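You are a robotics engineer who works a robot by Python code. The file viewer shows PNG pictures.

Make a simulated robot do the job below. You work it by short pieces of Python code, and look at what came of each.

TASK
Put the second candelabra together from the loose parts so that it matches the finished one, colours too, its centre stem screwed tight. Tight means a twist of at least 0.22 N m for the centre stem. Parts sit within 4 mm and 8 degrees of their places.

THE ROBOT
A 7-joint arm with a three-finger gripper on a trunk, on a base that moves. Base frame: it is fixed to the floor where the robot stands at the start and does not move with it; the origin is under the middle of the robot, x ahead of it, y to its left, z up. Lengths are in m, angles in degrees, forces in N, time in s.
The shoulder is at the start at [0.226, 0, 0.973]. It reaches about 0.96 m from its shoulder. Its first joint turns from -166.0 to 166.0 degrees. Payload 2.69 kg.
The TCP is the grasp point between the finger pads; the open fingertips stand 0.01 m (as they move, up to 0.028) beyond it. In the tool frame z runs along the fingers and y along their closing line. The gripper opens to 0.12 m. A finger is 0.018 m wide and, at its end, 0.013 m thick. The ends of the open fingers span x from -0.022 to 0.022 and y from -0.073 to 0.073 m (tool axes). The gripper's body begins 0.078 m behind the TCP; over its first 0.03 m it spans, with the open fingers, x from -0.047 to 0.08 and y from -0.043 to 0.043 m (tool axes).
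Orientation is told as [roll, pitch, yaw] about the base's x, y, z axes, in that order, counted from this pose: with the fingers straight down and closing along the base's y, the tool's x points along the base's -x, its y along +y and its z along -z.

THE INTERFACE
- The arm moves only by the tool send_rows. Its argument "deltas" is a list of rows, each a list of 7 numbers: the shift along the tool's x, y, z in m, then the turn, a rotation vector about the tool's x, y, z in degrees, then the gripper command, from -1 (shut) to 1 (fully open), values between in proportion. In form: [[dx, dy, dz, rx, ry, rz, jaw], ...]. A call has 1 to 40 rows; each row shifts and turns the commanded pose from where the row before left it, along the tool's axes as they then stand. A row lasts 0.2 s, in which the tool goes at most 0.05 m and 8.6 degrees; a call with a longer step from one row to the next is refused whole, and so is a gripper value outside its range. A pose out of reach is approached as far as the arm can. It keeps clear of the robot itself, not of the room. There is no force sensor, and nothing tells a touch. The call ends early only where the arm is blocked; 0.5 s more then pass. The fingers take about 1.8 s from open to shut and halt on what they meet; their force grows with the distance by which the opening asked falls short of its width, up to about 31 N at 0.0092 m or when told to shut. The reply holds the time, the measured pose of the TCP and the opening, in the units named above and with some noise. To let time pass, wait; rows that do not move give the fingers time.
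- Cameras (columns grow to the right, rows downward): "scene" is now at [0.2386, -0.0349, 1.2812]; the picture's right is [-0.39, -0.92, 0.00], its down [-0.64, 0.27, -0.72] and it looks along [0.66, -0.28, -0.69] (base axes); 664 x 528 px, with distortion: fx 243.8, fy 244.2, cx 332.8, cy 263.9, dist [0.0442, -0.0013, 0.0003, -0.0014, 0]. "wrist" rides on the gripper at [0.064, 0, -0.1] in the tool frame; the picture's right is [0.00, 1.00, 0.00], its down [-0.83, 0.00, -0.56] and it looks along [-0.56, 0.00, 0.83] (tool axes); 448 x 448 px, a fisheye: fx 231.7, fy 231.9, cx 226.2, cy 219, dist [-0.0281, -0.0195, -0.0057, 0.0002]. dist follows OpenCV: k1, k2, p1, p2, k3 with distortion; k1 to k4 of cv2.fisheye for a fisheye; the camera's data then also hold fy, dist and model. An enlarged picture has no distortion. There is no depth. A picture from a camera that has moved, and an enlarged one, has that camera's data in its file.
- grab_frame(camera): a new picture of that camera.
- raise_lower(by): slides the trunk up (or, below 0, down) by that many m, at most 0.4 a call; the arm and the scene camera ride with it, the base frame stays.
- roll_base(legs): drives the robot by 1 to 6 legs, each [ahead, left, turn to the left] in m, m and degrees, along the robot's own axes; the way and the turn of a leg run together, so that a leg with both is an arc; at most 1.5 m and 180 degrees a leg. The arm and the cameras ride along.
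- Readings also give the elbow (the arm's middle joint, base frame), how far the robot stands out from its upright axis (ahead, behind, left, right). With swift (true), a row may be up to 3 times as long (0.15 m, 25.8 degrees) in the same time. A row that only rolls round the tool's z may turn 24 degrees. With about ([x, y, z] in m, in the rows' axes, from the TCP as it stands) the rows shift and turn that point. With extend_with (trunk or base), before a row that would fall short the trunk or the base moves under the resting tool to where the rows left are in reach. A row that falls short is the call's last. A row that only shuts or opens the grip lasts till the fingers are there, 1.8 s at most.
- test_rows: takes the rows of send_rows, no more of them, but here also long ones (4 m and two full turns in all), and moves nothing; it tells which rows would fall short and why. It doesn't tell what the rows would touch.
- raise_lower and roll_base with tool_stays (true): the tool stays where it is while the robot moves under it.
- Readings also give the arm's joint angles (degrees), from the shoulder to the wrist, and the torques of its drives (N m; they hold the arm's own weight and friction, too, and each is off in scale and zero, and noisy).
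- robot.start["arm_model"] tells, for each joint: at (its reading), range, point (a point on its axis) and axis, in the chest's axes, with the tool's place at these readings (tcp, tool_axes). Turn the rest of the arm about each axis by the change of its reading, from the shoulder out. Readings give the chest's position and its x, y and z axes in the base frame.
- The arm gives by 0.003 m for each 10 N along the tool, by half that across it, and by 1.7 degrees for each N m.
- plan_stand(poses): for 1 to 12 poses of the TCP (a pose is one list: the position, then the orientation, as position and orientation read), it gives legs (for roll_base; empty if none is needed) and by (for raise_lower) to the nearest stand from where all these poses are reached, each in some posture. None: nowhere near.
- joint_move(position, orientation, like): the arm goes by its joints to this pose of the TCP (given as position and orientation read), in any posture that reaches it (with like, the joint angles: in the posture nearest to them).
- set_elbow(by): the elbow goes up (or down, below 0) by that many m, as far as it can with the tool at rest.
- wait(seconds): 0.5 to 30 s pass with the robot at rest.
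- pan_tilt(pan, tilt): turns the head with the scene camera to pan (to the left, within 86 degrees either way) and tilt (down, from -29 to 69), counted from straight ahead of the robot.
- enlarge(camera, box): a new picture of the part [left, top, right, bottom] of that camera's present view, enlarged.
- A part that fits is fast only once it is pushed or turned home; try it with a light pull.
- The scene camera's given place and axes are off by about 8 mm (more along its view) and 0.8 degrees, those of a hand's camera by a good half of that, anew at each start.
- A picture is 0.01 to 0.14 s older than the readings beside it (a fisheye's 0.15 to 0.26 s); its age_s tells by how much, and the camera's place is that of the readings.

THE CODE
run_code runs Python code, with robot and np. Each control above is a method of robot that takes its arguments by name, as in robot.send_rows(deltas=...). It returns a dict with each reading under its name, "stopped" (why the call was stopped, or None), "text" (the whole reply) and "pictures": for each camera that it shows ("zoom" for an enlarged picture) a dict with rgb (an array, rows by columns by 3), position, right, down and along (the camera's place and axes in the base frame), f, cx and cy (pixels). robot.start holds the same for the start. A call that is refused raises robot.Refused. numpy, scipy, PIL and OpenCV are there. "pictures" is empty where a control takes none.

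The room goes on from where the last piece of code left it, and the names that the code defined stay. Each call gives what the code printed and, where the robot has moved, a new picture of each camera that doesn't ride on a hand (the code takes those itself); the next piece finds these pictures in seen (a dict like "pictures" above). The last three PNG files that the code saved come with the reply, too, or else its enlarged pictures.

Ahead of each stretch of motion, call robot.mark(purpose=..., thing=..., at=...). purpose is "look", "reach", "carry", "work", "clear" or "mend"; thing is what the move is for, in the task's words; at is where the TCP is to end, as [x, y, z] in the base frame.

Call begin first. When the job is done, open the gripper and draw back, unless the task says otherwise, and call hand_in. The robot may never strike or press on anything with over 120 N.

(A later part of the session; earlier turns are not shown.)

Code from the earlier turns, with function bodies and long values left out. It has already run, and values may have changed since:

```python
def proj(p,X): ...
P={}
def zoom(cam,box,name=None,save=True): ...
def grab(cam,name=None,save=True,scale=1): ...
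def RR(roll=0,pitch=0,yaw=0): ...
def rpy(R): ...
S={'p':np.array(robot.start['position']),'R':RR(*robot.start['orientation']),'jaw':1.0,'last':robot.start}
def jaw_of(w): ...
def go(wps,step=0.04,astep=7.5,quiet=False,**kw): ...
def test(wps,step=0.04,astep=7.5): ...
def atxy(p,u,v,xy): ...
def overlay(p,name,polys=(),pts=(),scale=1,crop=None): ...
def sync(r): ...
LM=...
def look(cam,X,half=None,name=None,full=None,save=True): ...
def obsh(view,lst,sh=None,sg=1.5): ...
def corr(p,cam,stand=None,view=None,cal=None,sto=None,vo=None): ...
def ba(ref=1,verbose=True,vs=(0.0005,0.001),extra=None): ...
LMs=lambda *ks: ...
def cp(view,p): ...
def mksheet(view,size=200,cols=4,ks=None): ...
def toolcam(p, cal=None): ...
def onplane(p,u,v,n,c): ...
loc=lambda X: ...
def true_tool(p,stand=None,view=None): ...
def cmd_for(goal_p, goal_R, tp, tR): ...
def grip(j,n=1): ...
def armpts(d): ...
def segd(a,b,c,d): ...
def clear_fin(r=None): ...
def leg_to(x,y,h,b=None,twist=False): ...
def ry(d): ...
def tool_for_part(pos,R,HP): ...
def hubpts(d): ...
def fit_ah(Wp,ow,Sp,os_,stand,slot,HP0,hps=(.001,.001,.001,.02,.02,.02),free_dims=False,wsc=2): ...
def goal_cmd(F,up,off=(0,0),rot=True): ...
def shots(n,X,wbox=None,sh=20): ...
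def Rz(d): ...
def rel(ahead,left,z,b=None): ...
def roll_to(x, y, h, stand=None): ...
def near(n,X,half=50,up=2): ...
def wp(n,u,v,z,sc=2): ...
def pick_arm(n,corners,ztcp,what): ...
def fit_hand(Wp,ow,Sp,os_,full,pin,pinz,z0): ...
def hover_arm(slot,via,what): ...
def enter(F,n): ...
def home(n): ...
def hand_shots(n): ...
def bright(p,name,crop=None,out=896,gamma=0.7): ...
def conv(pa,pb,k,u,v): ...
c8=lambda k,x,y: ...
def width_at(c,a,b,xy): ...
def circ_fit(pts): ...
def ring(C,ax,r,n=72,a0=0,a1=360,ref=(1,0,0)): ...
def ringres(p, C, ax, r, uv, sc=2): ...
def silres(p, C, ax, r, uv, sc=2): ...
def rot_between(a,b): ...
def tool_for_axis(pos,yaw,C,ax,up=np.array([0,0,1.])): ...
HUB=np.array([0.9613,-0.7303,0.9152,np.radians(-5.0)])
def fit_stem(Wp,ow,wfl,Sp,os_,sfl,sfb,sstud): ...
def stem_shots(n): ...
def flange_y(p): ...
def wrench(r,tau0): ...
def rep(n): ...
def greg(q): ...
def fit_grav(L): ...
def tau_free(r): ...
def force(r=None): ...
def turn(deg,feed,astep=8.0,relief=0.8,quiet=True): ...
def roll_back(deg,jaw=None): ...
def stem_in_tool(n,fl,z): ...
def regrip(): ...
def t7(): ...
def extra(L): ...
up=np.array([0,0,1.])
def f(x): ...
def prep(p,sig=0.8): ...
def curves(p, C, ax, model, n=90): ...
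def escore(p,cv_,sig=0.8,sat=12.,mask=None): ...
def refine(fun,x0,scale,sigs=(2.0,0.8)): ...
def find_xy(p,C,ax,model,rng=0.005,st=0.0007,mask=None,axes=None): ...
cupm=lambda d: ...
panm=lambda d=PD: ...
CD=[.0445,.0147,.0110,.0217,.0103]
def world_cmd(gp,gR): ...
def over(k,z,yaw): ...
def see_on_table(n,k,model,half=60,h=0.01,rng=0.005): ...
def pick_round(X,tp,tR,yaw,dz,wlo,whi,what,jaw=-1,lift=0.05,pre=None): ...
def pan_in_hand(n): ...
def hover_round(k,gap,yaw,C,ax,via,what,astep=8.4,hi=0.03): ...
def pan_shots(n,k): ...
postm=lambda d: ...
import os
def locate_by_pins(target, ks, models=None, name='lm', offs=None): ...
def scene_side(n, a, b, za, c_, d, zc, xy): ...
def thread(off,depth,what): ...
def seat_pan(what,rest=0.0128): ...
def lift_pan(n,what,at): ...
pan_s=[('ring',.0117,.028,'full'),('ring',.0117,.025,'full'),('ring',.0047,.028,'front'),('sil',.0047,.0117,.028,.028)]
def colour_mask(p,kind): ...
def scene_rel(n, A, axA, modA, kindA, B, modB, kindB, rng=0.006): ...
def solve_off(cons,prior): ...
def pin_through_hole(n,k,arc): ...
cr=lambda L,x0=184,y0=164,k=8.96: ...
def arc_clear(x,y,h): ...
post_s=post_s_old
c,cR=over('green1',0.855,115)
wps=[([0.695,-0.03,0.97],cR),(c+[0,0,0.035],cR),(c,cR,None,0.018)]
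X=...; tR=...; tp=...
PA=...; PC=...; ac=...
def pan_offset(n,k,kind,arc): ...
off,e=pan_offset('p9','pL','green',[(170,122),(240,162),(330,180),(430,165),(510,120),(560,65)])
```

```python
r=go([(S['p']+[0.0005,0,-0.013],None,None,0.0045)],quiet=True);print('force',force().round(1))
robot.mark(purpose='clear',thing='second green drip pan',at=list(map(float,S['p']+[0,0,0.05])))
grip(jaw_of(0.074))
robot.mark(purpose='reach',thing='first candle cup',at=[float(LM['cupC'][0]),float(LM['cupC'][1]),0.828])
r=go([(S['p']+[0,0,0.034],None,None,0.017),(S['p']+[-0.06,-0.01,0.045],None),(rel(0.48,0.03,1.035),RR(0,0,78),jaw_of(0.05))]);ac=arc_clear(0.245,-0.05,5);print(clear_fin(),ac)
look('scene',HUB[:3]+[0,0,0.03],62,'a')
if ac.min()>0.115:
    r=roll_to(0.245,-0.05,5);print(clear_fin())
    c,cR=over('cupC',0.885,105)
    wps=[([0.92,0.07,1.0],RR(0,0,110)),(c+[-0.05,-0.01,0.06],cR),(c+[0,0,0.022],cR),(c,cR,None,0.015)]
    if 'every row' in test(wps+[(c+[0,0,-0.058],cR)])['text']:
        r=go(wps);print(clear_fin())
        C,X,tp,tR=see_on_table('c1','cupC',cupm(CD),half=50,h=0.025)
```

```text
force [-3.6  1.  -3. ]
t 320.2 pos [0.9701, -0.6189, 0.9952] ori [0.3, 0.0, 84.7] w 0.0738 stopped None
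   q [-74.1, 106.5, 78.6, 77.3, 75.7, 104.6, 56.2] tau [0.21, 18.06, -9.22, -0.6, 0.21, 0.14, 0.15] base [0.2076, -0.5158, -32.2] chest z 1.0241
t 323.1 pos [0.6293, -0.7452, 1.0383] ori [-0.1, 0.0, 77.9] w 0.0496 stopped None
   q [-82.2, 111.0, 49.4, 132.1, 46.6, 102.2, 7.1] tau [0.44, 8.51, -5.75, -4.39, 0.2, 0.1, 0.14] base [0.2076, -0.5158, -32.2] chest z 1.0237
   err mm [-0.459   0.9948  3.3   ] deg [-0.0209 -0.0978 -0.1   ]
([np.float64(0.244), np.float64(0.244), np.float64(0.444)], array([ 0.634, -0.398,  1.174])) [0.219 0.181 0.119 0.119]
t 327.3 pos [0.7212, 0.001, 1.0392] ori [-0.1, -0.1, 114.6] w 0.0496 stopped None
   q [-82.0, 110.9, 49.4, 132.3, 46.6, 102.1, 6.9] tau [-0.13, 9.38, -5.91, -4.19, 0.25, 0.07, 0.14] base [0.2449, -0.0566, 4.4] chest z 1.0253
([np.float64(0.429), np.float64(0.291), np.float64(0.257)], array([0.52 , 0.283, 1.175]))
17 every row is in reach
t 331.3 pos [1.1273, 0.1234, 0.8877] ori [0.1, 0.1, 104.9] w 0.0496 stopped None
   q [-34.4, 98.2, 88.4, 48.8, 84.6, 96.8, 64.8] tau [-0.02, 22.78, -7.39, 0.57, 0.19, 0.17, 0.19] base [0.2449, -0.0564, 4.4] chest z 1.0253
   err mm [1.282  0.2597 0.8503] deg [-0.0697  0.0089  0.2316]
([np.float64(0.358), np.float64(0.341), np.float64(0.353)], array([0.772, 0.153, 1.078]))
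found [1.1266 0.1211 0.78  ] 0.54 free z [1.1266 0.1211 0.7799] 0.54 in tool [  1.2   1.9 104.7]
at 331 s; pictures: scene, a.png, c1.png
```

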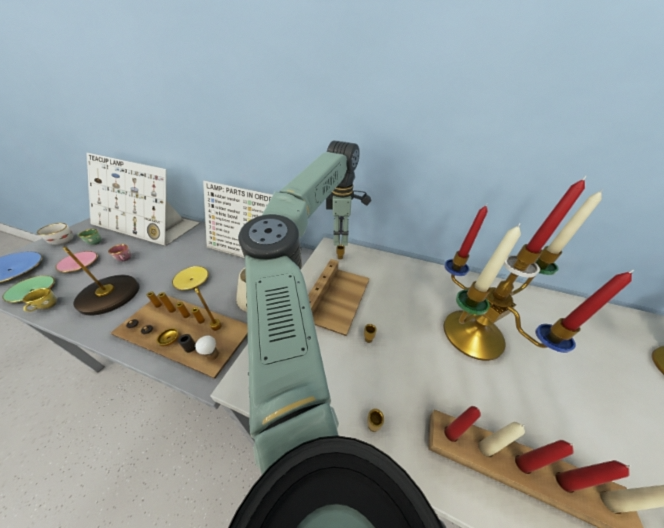

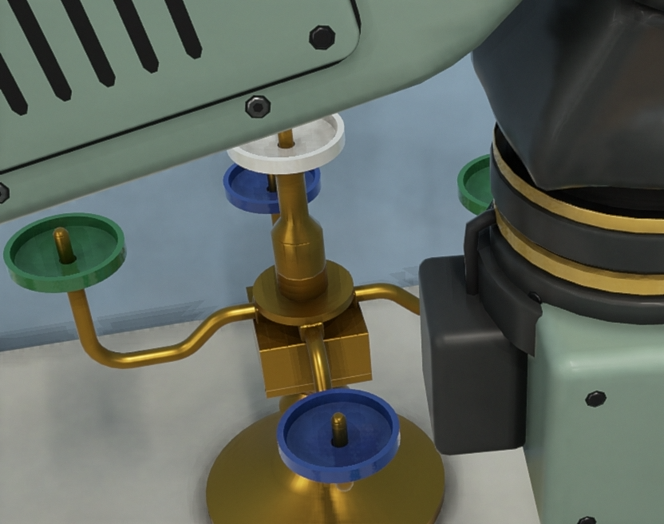

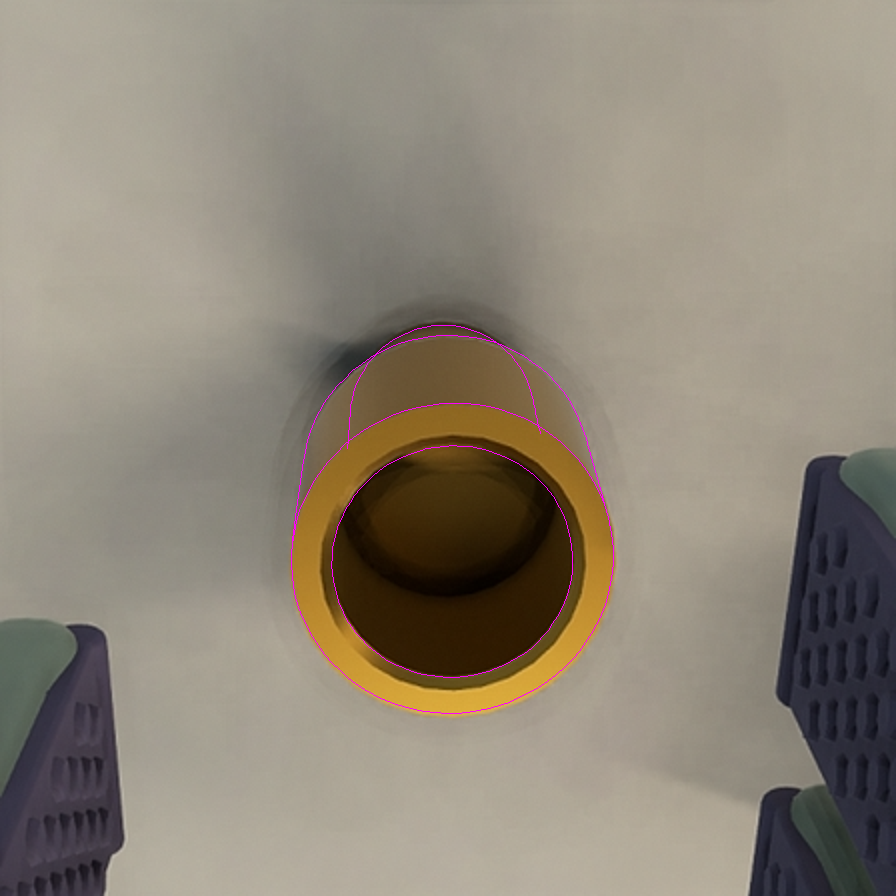

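```python
cup_w=[('ring',.0445,.0147,'full'),('ring',.0445,.012,'full'),('ring',.0217,.0147,'front'),('ring',0,.0103,(-55,55)),('sil',.0217,.0445,.0147,.0147)]
def cup_in_hand(n):
    z=zoom('wrist',[180,130,280,230],n,save=False);t=toolcam(z)
    fun=lambda x,sg:escore(t,curves(t,x[:3],[x[3],x[4],-1],cup_w),sg)-((x[3]/.05)**2+(x[4]/.05)**2)*0.01
    C,s=find_xy(t,[0,0.0006,0.048],-up,cup_w,rng=0.004)
    x,s=refine(fun,np.r_[C,0,0],[3e-4,3e-4,6e-4,.01,.01],sigs=(2,1.2,.8));ax=np.array([x[3],x[4],-1]);ax/=np.linalg.norm(ax)
    print('cup in hand',x[:3]*1e3,np.degrees(x[3:]),round(s,2));overlay(t,n,curves(t,x[:3],ax,cup_w),scale=2);return x[:3],ax
def lift_cup(n,what,at):
    robot.mark(purpose='carry',thing=what,at=list(map(float,at)))
    r=go([(S['p']+[0,0,0.015],None,None,0.008),(S['p']+[0,0,0.06],None,None,0.025)],quiet=True)
    return cup_in_hand(n)
if pick_round(X,tp,tR,105,0.048,0.025,0.032,'first candle cup'):
    CC,CA=lift_cup('c1h','first candle cup',LM['pF']+[0,0,0.035]);look('scene',S['p']-[0,0,.02],22,'a')
```

```text
t 333.7 pos [1.1273, 0.1179, 0.8296] ori [-0.3, 0.0, 104.8] w 0.0291 stopped None
   q [-36.3, 94.0, 90.4, 53.5, 86.6, 91.7, 62.4] tau [-0.36, 22.17, -7.76, 1.1, 0.22, 0.08, 0.15] base [0.2449, -0.0564, 4.4] chest z 1.0253
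force before/after closing [-0.6  0.1  0.2] [-0.1 -0.  -0.9]
cup in hand [-1.3375  0.7405 47.2683] [-0.6069  0.0223] 0.75
at 335 s; pictures: scene, c1h.png, a.png
```

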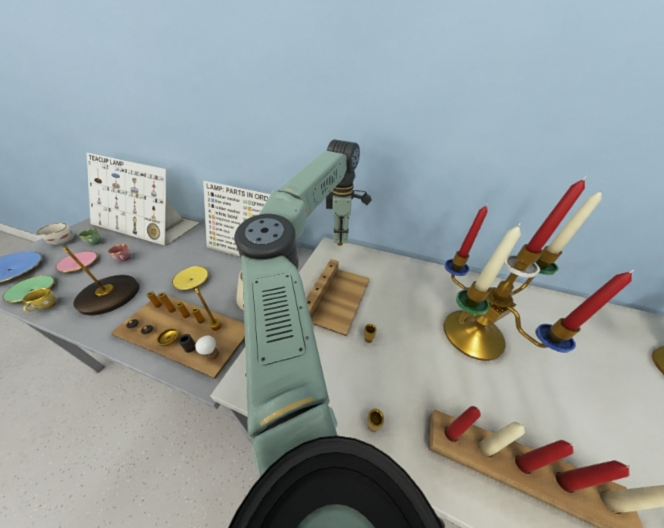

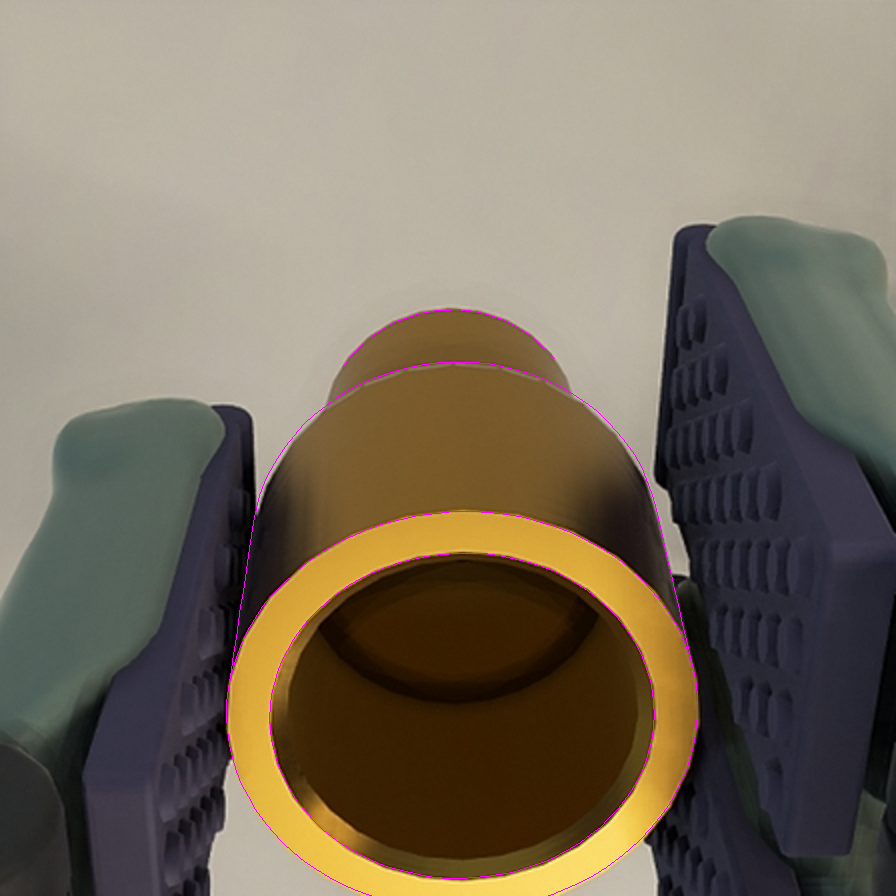

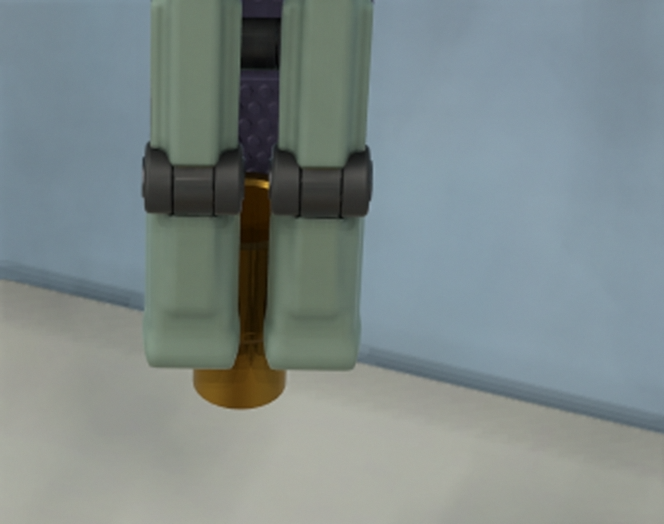

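```python
r=go([([1.04,0.10,0.95],None),([0.88,0.05,1.02],RR(0,0,112)),(rel(0.475,0.03,1.05),RR(0,0,118))])
ac=arc_clear(0.235,-0.505,-30);print(ac)
def cup_shots(n,k):
    z=zoom('wrist',[165,105,295,235],n,save=False);bright(z,n,gamma=0.8)
    full=grab('scene');u,v=proj(corr(full,'scene',8),LM[k])[0];zoom('scene',[u-24,v-21,u+24,v+17],n+'s')
if ac.min()>0.115:
    r=roll_to(0.235,-0.505,-30);print(clear_fin())
    if hover_round('pF',0.008,85,CC,CA,[([0.80,-0.725,1.09],RR(0,0,84)),([0.96,-0.73,1.098],None),([1.03,-0.735,1.085],None),([1.066,-0.738,1.05],None)],'first candle cup',hi=0.025):
        cup_shots('u1','pF')
```

```text
t 338.1 pos [0.7162, 0.0093, 1.0469] ori [-0.1, -0.1, 117.7] w 0.0284 stopped None
   q [-83.9, 111.1, 47.8, 131.6, 45.5, 103.4, 5.3] tau [-0.02, 9.29, -5.75, -4.55, 0.21, 0.11, 0.18] base [0.2449, -0.0564, 4.4] chest z 1.0253
   err mm [ 0.0015 -0.6531 -3.1   ] deg [ 0.1351 -0.0417 -0.3001]
[0.212 0.176 0.115 0.115]
at 338 s; pictures: scene
```

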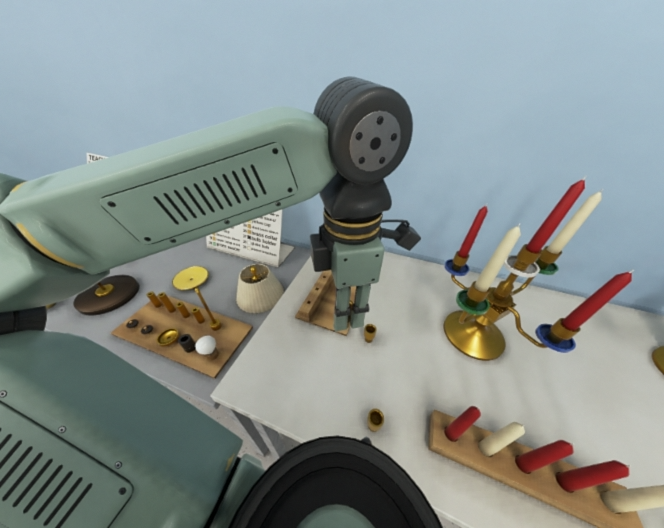

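```python
r=roll_to(0.232,-0.505,-30);print(clear_fin())
if hover_round('pF',0.008,85,CC,CA,[([0.80,-0.725,1.09],RR(0,0,84)),([0.96,-0.73,1.098],None),([1.03,-0.735,1.085],None),([1.066,-0.738,1.05],None)],'first candle cup',hi=0.025):
    cup_shots('u1','pF')
```

```text
t 341.9 pos [0.6648, -0.7162, 1.0484] ori [0.0, -0.2, 84.1] w 0.0284 stopped None
   q [-83.8, 111.2, 47.9, 131.5, 45.4, 103.4, 5.3] tau [-0.46, 8.43, -5.81, -4.67, 0.19, 0.07, 0.2] base [0.2346, -0.5101, -29.2] chest z 1.0248
([np.float64(0.234), np.float64(0.234), np.float64(0.401)], array([ 0.643, -0.372,  1.177]))
17 every row is in reach
t 345.7 pos [1.0731, -0.7385, 0.9937] ori [0.2, -0.5, 84.7] w 0.0284 stopped None
   q [-44.9, 105.7, 82.3, 50.2, 82.9, 106.2, 58.8] tau [-0.35, 22.71, -7.65, 0.78, 0.17, 0.15, 0.13] base [0.2346, -0.5099, -29.2] chest z 1.0249
   err mm [ 2.5451  1.3352 -0.0045] deg [-0.1134  0.0534  0.045 ]
([np.float64(0.218), np.float64(0.218), np.float64(0.368)], array([ 0.774, -0.563,  1.127]))
at 346 s; pictures: scene, u1.png, u1s.png
```

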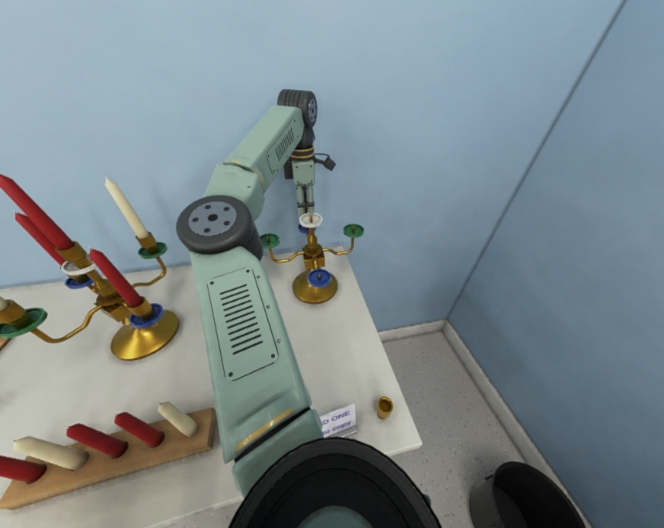

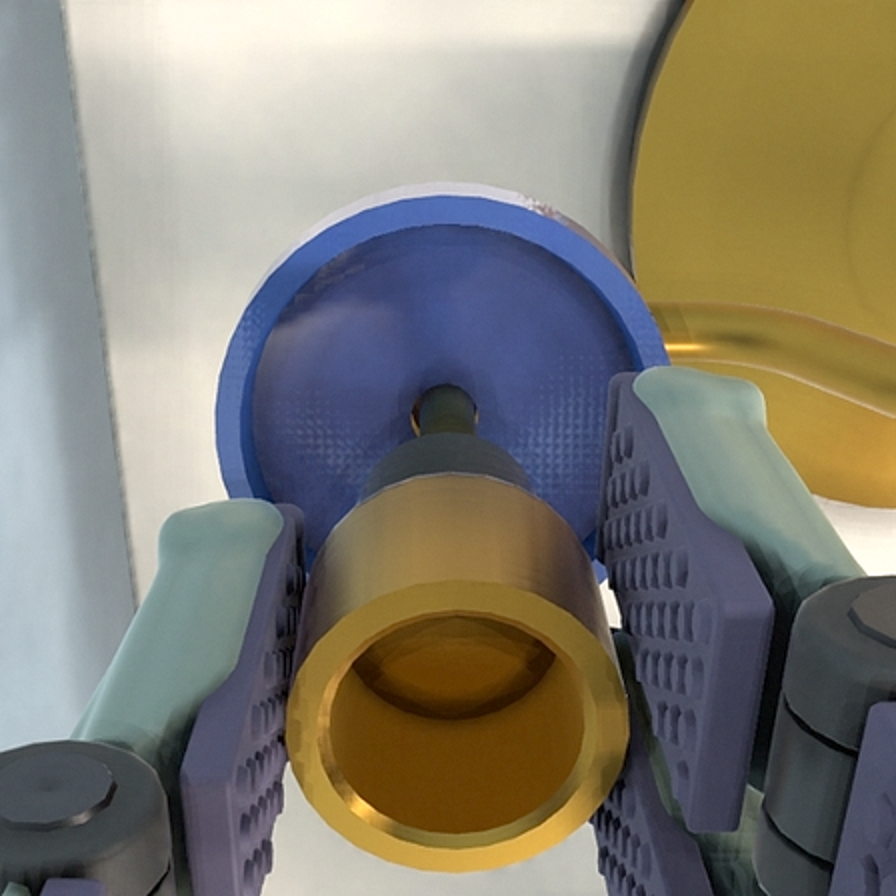

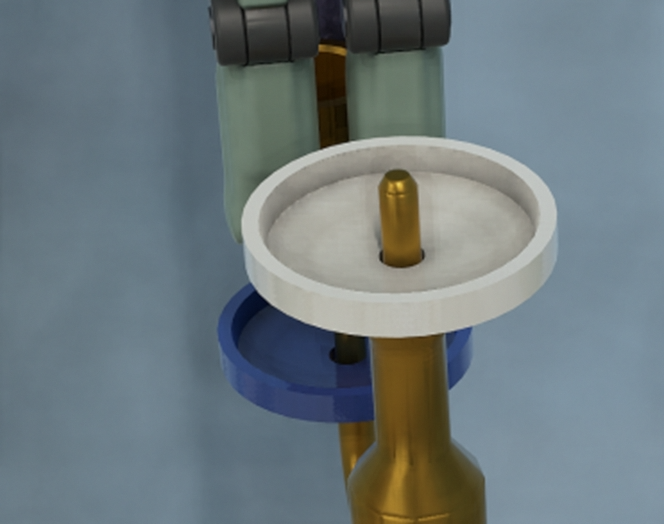

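```python
pan_w=[('ring',.0117,.028,(-110,110)),('ring',.0117,.025,(-110,110)),('ring',.0037,.0041,(-100,100))]
def pan_below(n,k):
    W=corr(P[n],'wrist',None);C0=LM[k]-[0,0,.0194]
    C,s=find_xy(W,C0,up,pan_w,rng=0.005)
    x,s=refine(lambda x,sg:escore(W,curves(W,x,up,pan_w),sg),C,[3e-4,3e-4,1e-3],sigs=(2,1.2,.8))
    print('pan',x,'vs map',((x-C0)*1e3).round(1),round(s,2));overlay(W,n,curves(W,x,up,pan_w),scale=2)
    u,v=proj(corr(grab('wrist'),'wrist',None),x+[0,0,.005])[0];z=zoom('wrist',[u-37,v-37,u+38,v+38],n+'h',save=False);Wh=corr(z,'wrist',None)
    u,v=proj(Wh,x+[0,0,.0037])[0];x0,y0=int(u-50),int(v-45);bright(z,n+'h',[x0,y0,x0+100,y0+100],gamma=0.6)
    return x,(x0,y0)
PB,HO=pan_below('u1','pF')
```

```text
pan [ 1.0697 -0.7395  0.9142] vs map [-1.1 -0.9 -3.4] 0.57
at 346 s; pictures: u1.png, u1h.png
```

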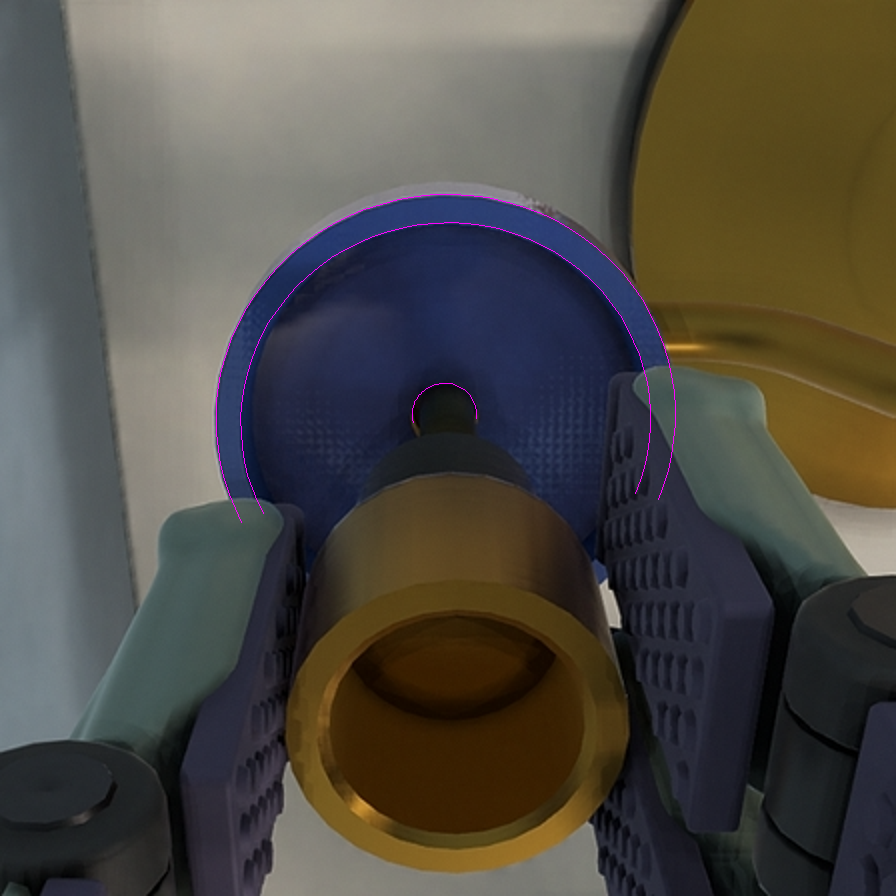

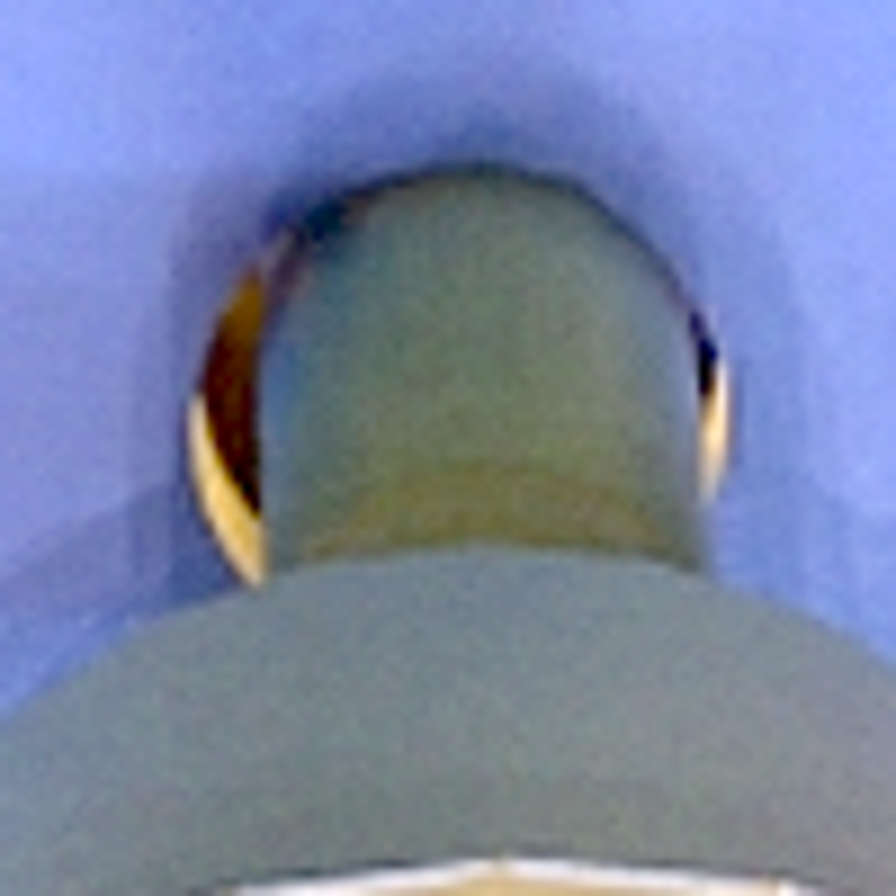

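```python
def cup_offset(n,PB,pin_xy):
    tp,tR=true_tool(P[n],None);tip=PB+[0,0,0.0207]+tR@[pin_xy[0],pin_xy[1],0];off=tp+tR@CC-tip;print('cup bottom - pin tip mm',(off*1e3).round(2),'tilt',np.degrees((tR@CA)[:2]).round(2));return off
off=cup_offset('u1',PB,(0.0002,0.0003))
Fh=thread(off,0.007,'first candle cup');cup_shots('u2','pF')
```

```text
cup bottom - pin tip mm [ 0.63  2.77 10.6 ] tilt [0.16 0.06]
force [ -2.4   0.3 -17.7]
at 347 s; pictures: scene, u2.png, u2s.png
```

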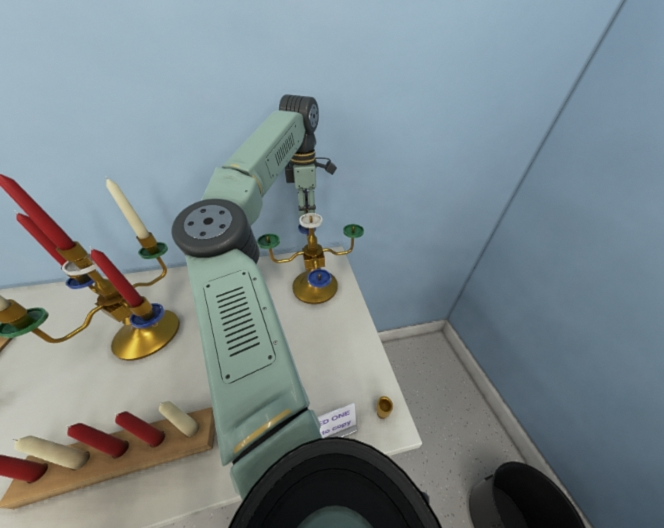

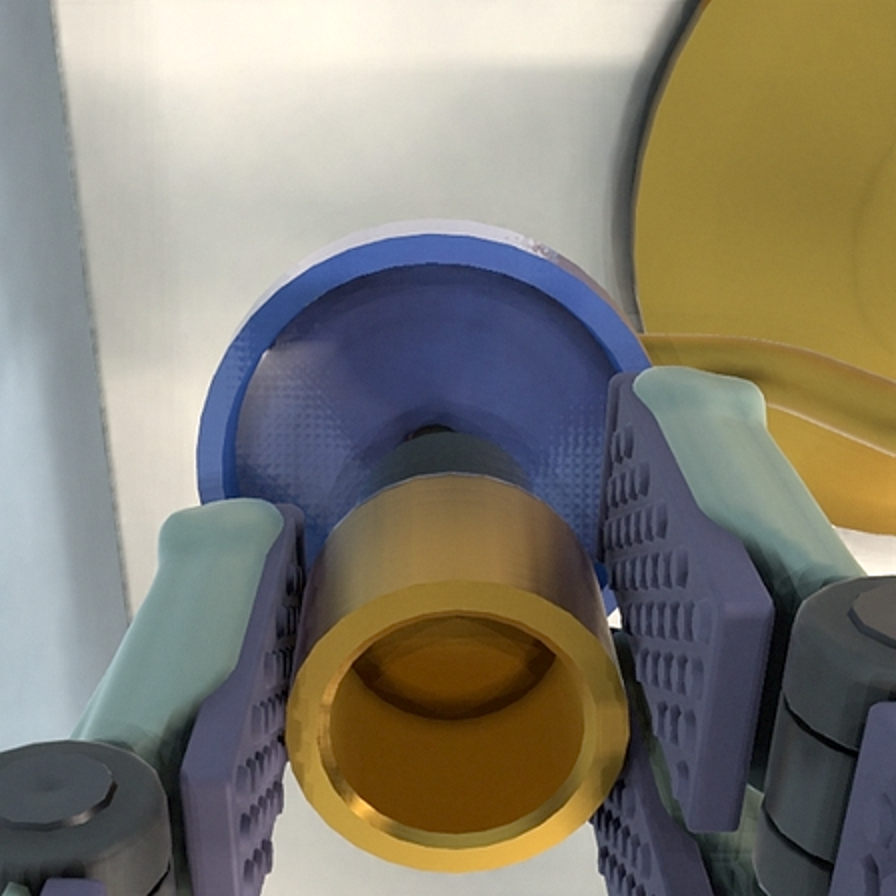

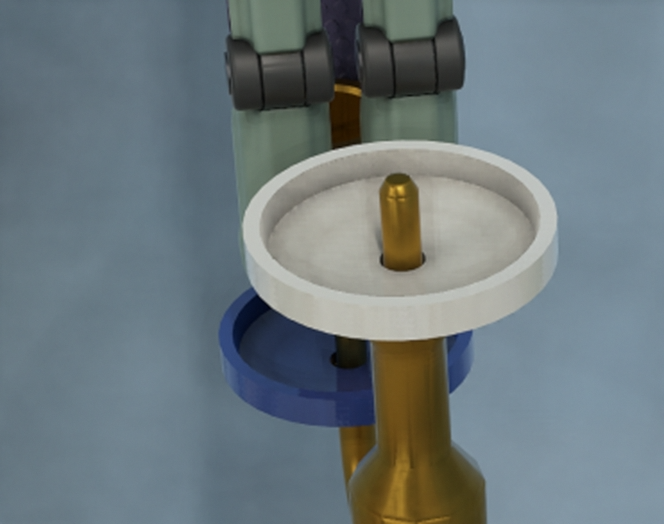

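```python
pan_w=[('ring',.0117,.028,(-75,110)),('ring',.0117,.025,(-75,110))]
W=corr(P['u2'],'wrist',None);print(np.degrees(np.arctan2(*(W['position']-PB)[1::-1])))
def pan_fit(n,k,model,C0=None):
    W=corr(P[n],'wrist',None);C0=LM[k]-[0,0,.022] if C0 is None else C0;m=colour_mask(W,{'pF':'blue','pN':'blue','pL':'green','pR':'green'}[k]) if k!='pC' else None
    C,s=find_xy(W,C0,up,model,rng=0.005,mask=m)
    x,s=refine(lambda x,sg:escore(W,curves(W,x,up,model),sg,mask=m),C,[3e-4,3e-4,1e-3],sigs=(2,1.2,.8))
    print('pan',x,'vs map',((x-C0)*1e3).round(1),round(s,2));overlay(W,n,curves(W,x,up,model),scale=2);return x
full_pan=[('ring',.0117,.028,'full'),('ring',.0117,.025,'full')]
PB2=pan_fit('u2','pF',full_pan);cup_offset('u2',PB2,(0.0002,0.0003))
PB1=pan_fit('u1','pF',full_pan);cup_offset('u1',PB1,(0.0002,0.0003))
for n in('u1','u2'): a,b=true_tool(P[n],None);print(a,rpy(b))
```

```text
-93.21390945733484
pan [ 1.0717 -0.7392  0.9136] vs map [ 0.8 -0.7 -1.4] 0.31
cup bottom - pin tip mm [-1.17  0.39  3.73] tilt [-0.57  0.2 ]
pan [ 1.0698 -0.7394  0.9139] vs map [-1.1 -0.8 -1.2] 0.37
cup bottom - pin tip mm [ 0.59  2.69 10.94] tilt [0.16 0.06]
[ 1.0708 -0.7387  0.9928] [ 0.1734 -0.5304 84.9082]
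[ 1.0703 -0.7407  0.9853] [-0.5628 -0.4573 84.9345]
at 347 s; pictures: u2.png, u1.png
```

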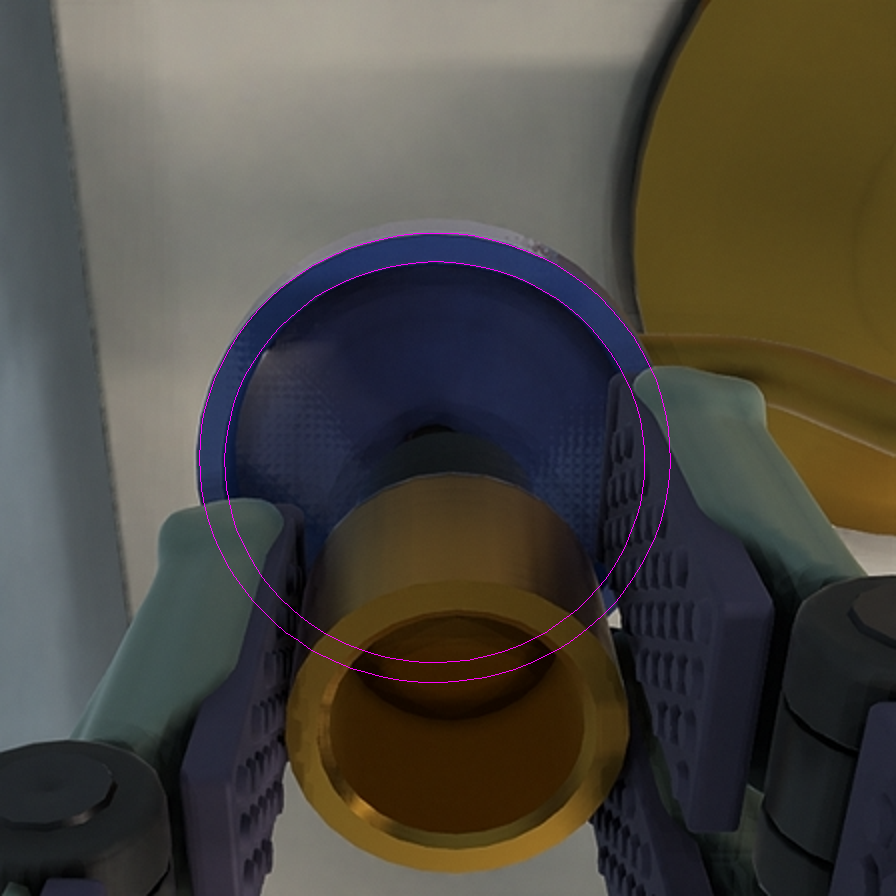

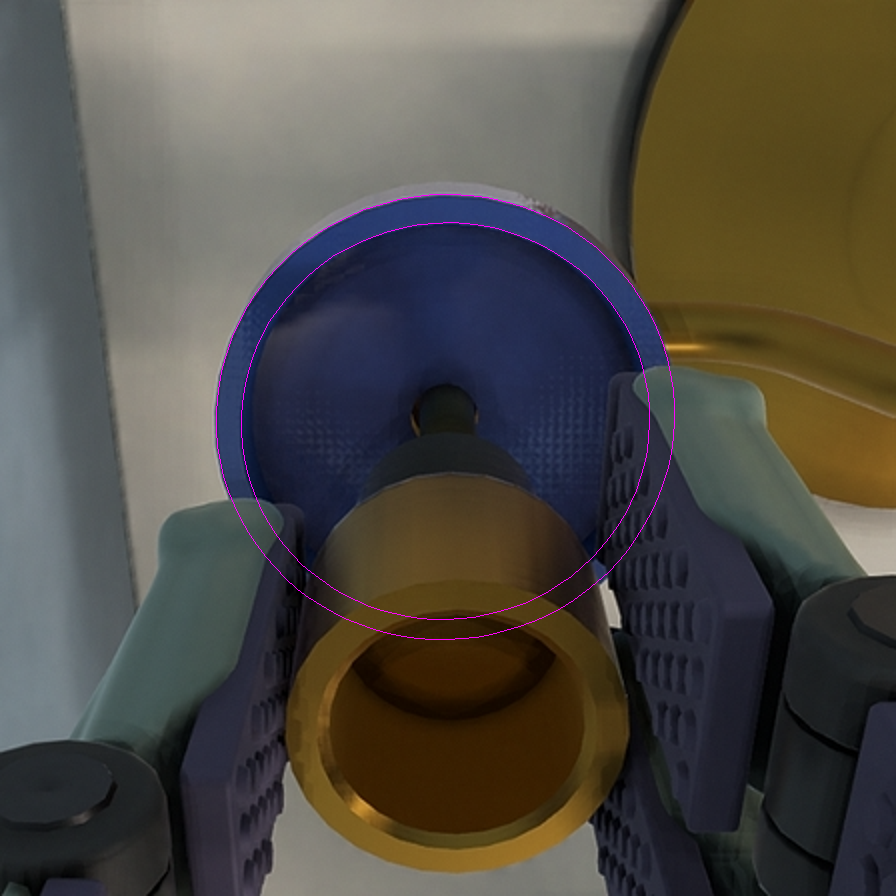

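```python
r=S['last'];print(r['joint torques'],(np.array(r['joint torques'])-tau_free(r)).round(2),r['position'],S['p'],r['chest position'])
Sc=corr(P['u2s'],'scene',8)
out={}
for k,kind in(('pC',None),('pF','blue')):
    B=LM[k]-[0,0,.0207];d=B-Sc['position'];d/=np.linalg.norm(d);ex=np.cross(d,up);ex/=np.linalg.norm(ex)
    A2,sa=find_xy(Sc,B,up,pan_s,rng=.008,st=.0007,axes=(ex,up),mask=colour_mask(Sc,kind) if kind else None);out[k]=A2;print(k,((A2-B)*1e3).round(1),round(sa,2))
print('white pin tip',atxy(Sc,398,180,out['pC'][:2])[2]-(out['pC'][2]+.0117),'hole top',atxy(Sc,403,261,out['pC'][:2])[2]-(out['pC'][2]+.0117))
c_=out['pF'][:2];e=(c_-Sc['position'][:2]);e/=np.linalg.norm(e)
print('cup far rim above pan origin',atxy(Sc,346,88,c_+e*0.0135)[2]-out['pF'][2])
overlay(Sc,'a',curves(Sc,out['pC'],up,pan_s)+curves(Sc,out['pF'],up,pan_s),scale=2,crop=(200,60,600,460))
bright(P['u2'],'b',[80,90,360,330],gamma=0.7)
```

```text
[-0.23, 11.65, -2.56, 1.77, -0.07, 0.55, 0.11] [  0.01 -10.11   5.24   1.2   -0.33   0.48  -0.05] [1.0701, -0.7405, 0.9872] [ 1.0699 -0.7426  0.9761] [0.3435, -0.5745, 1.0254]
pC [0.  0.2 0.4] 0.66
pF [-0.  -0.1  1. ] 0.24
white pin tip 0.008127433509868442 hole top -0.008475443789312642
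cup far rim above pan origin 0.06294994183877978
at 347 s; pictures: a.png, b.png
```

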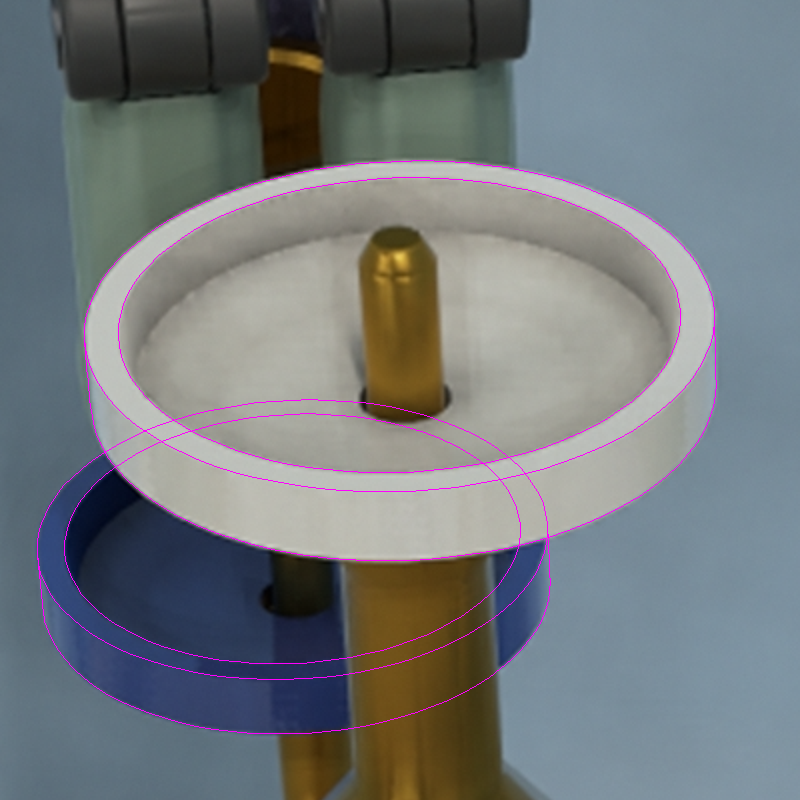

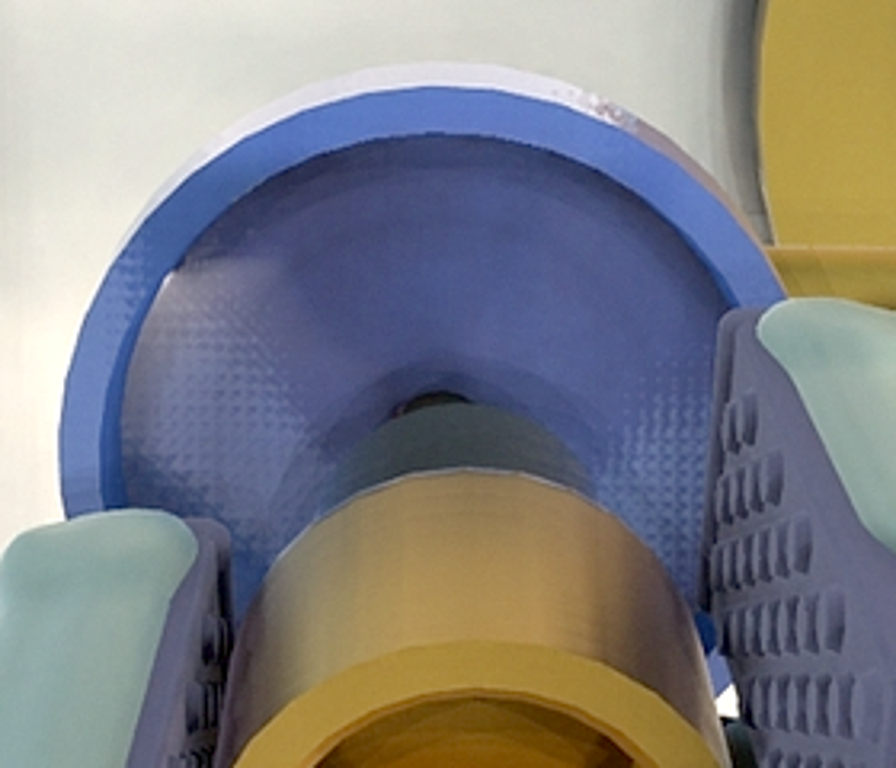

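```python
import inspect
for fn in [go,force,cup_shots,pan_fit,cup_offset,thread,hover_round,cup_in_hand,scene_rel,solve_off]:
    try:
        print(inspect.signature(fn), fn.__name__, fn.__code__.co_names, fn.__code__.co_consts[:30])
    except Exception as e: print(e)
print(S)
robot.mark(purpose='mend',thing='candle cup on the far arm',at=[1.0699,-0.7426,0.9895])
r=go([(S['p']+np.array([0,0,0.0135]),None,None)])
print(force())
```

```text
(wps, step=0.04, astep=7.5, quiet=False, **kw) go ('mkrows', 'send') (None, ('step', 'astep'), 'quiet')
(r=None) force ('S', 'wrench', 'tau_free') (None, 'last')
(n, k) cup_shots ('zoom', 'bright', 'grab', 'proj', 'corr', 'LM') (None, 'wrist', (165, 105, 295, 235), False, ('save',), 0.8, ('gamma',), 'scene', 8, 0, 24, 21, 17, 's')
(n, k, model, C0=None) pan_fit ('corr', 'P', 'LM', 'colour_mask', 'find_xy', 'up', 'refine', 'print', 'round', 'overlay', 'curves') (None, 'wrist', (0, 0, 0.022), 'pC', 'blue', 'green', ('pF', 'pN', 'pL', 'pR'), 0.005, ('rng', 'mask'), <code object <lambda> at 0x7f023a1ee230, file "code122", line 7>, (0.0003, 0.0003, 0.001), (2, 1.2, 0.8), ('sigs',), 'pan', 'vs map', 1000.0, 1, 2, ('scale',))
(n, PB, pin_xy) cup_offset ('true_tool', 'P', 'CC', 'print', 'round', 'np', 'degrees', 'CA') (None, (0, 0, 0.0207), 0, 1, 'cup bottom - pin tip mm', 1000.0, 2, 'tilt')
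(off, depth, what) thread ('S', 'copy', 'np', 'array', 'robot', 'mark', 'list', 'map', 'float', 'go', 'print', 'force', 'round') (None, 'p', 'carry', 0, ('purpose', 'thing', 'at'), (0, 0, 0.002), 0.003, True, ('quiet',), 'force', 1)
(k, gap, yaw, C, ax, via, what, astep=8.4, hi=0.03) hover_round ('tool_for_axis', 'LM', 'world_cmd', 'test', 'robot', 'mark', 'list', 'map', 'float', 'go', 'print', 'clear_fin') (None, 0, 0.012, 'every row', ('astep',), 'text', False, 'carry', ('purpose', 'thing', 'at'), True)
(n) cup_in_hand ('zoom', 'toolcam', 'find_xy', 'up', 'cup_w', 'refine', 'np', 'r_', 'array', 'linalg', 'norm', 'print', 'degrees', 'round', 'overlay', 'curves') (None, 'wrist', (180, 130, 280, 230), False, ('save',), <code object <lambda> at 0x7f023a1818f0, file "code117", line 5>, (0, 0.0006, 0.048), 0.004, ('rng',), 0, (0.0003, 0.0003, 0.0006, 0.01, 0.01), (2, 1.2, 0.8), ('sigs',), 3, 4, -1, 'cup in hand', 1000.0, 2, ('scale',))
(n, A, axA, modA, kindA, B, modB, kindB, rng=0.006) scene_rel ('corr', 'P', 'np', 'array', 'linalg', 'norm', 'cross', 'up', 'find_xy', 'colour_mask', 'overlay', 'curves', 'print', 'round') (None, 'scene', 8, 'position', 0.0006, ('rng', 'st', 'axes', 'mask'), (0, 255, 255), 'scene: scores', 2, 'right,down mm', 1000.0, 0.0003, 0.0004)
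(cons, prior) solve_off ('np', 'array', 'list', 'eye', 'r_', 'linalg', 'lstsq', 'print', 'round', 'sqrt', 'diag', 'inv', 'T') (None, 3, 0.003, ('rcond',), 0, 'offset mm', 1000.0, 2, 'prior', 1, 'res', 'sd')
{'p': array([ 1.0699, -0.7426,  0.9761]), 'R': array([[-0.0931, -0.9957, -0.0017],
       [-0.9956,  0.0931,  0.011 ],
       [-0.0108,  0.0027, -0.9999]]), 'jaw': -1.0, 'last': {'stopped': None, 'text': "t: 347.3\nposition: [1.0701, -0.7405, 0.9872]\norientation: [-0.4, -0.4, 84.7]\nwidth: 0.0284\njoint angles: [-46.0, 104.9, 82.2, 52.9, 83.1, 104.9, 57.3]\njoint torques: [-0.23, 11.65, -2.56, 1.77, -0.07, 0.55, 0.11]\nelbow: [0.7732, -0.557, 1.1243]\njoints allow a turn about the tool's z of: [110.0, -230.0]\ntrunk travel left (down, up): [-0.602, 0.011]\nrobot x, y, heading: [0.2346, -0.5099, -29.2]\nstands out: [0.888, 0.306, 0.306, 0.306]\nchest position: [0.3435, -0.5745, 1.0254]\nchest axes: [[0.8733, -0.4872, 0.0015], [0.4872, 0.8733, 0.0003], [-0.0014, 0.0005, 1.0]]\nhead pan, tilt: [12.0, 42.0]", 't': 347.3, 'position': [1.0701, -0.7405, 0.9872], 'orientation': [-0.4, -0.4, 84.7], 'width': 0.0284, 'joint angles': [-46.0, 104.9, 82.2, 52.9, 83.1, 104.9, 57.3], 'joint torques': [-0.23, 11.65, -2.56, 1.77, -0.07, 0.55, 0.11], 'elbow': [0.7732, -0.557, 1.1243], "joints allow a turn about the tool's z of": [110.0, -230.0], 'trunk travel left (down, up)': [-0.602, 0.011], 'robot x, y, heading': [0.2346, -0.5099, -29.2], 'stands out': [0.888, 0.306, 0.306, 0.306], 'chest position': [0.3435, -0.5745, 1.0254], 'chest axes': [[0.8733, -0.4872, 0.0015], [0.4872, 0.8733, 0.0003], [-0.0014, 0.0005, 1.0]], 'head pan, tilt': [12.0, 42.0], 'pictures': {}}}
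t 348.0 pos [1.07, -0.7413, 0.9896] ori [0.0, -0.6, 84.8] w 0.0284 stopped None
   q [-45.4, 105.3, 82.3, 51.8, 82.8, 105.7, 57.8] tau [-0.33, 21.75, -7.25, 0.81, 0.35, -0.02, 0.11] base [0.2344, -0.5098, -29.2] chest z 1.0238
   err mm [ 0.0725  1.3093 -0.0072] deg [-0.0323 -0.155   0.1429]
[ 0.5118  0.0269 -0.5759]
at 348 s; pictures: scene
```

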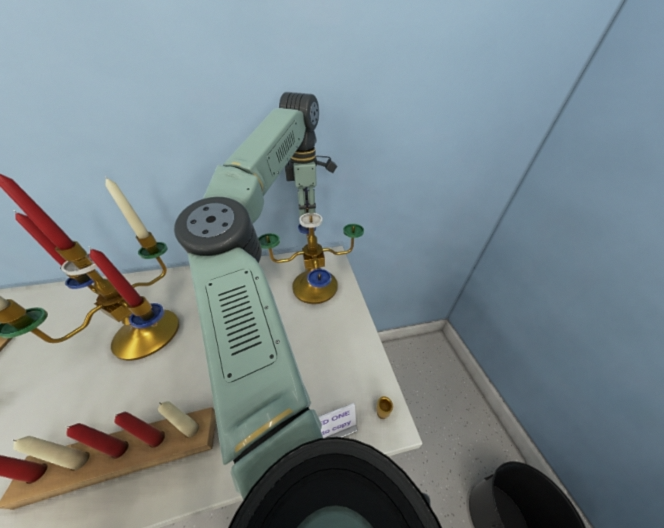

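```python
cup_shots('f3','pF')
print(P['f3'].keys())
print(P['f3']['rgb'].shape,P['f3s']['rgb'].shape)
CC2,CA2=cup_in_hand('f3h')[:2] if True else (None,None)
print(CC,CA,CC2,CA2)
```

```text
dict_keys(['position', 'right', 'down', 'along', 'f', 'cx', 'cy', 'age_s', 'rgb'])
(448, 448, 3) (524, 664, 3)
cup in hand [-0.9702  0.6946 46.8598] [-0.8873  0.2257] 0.57
[-0.0013  0.0007  0.0473] [-0.0106  0.0004 -0.9999] [-0.001   0.0007  0.0469] [-0.0155  0.0039 -0.9999]
at 348 s; pictures: f3.png, f3s.png, f3h.png
```

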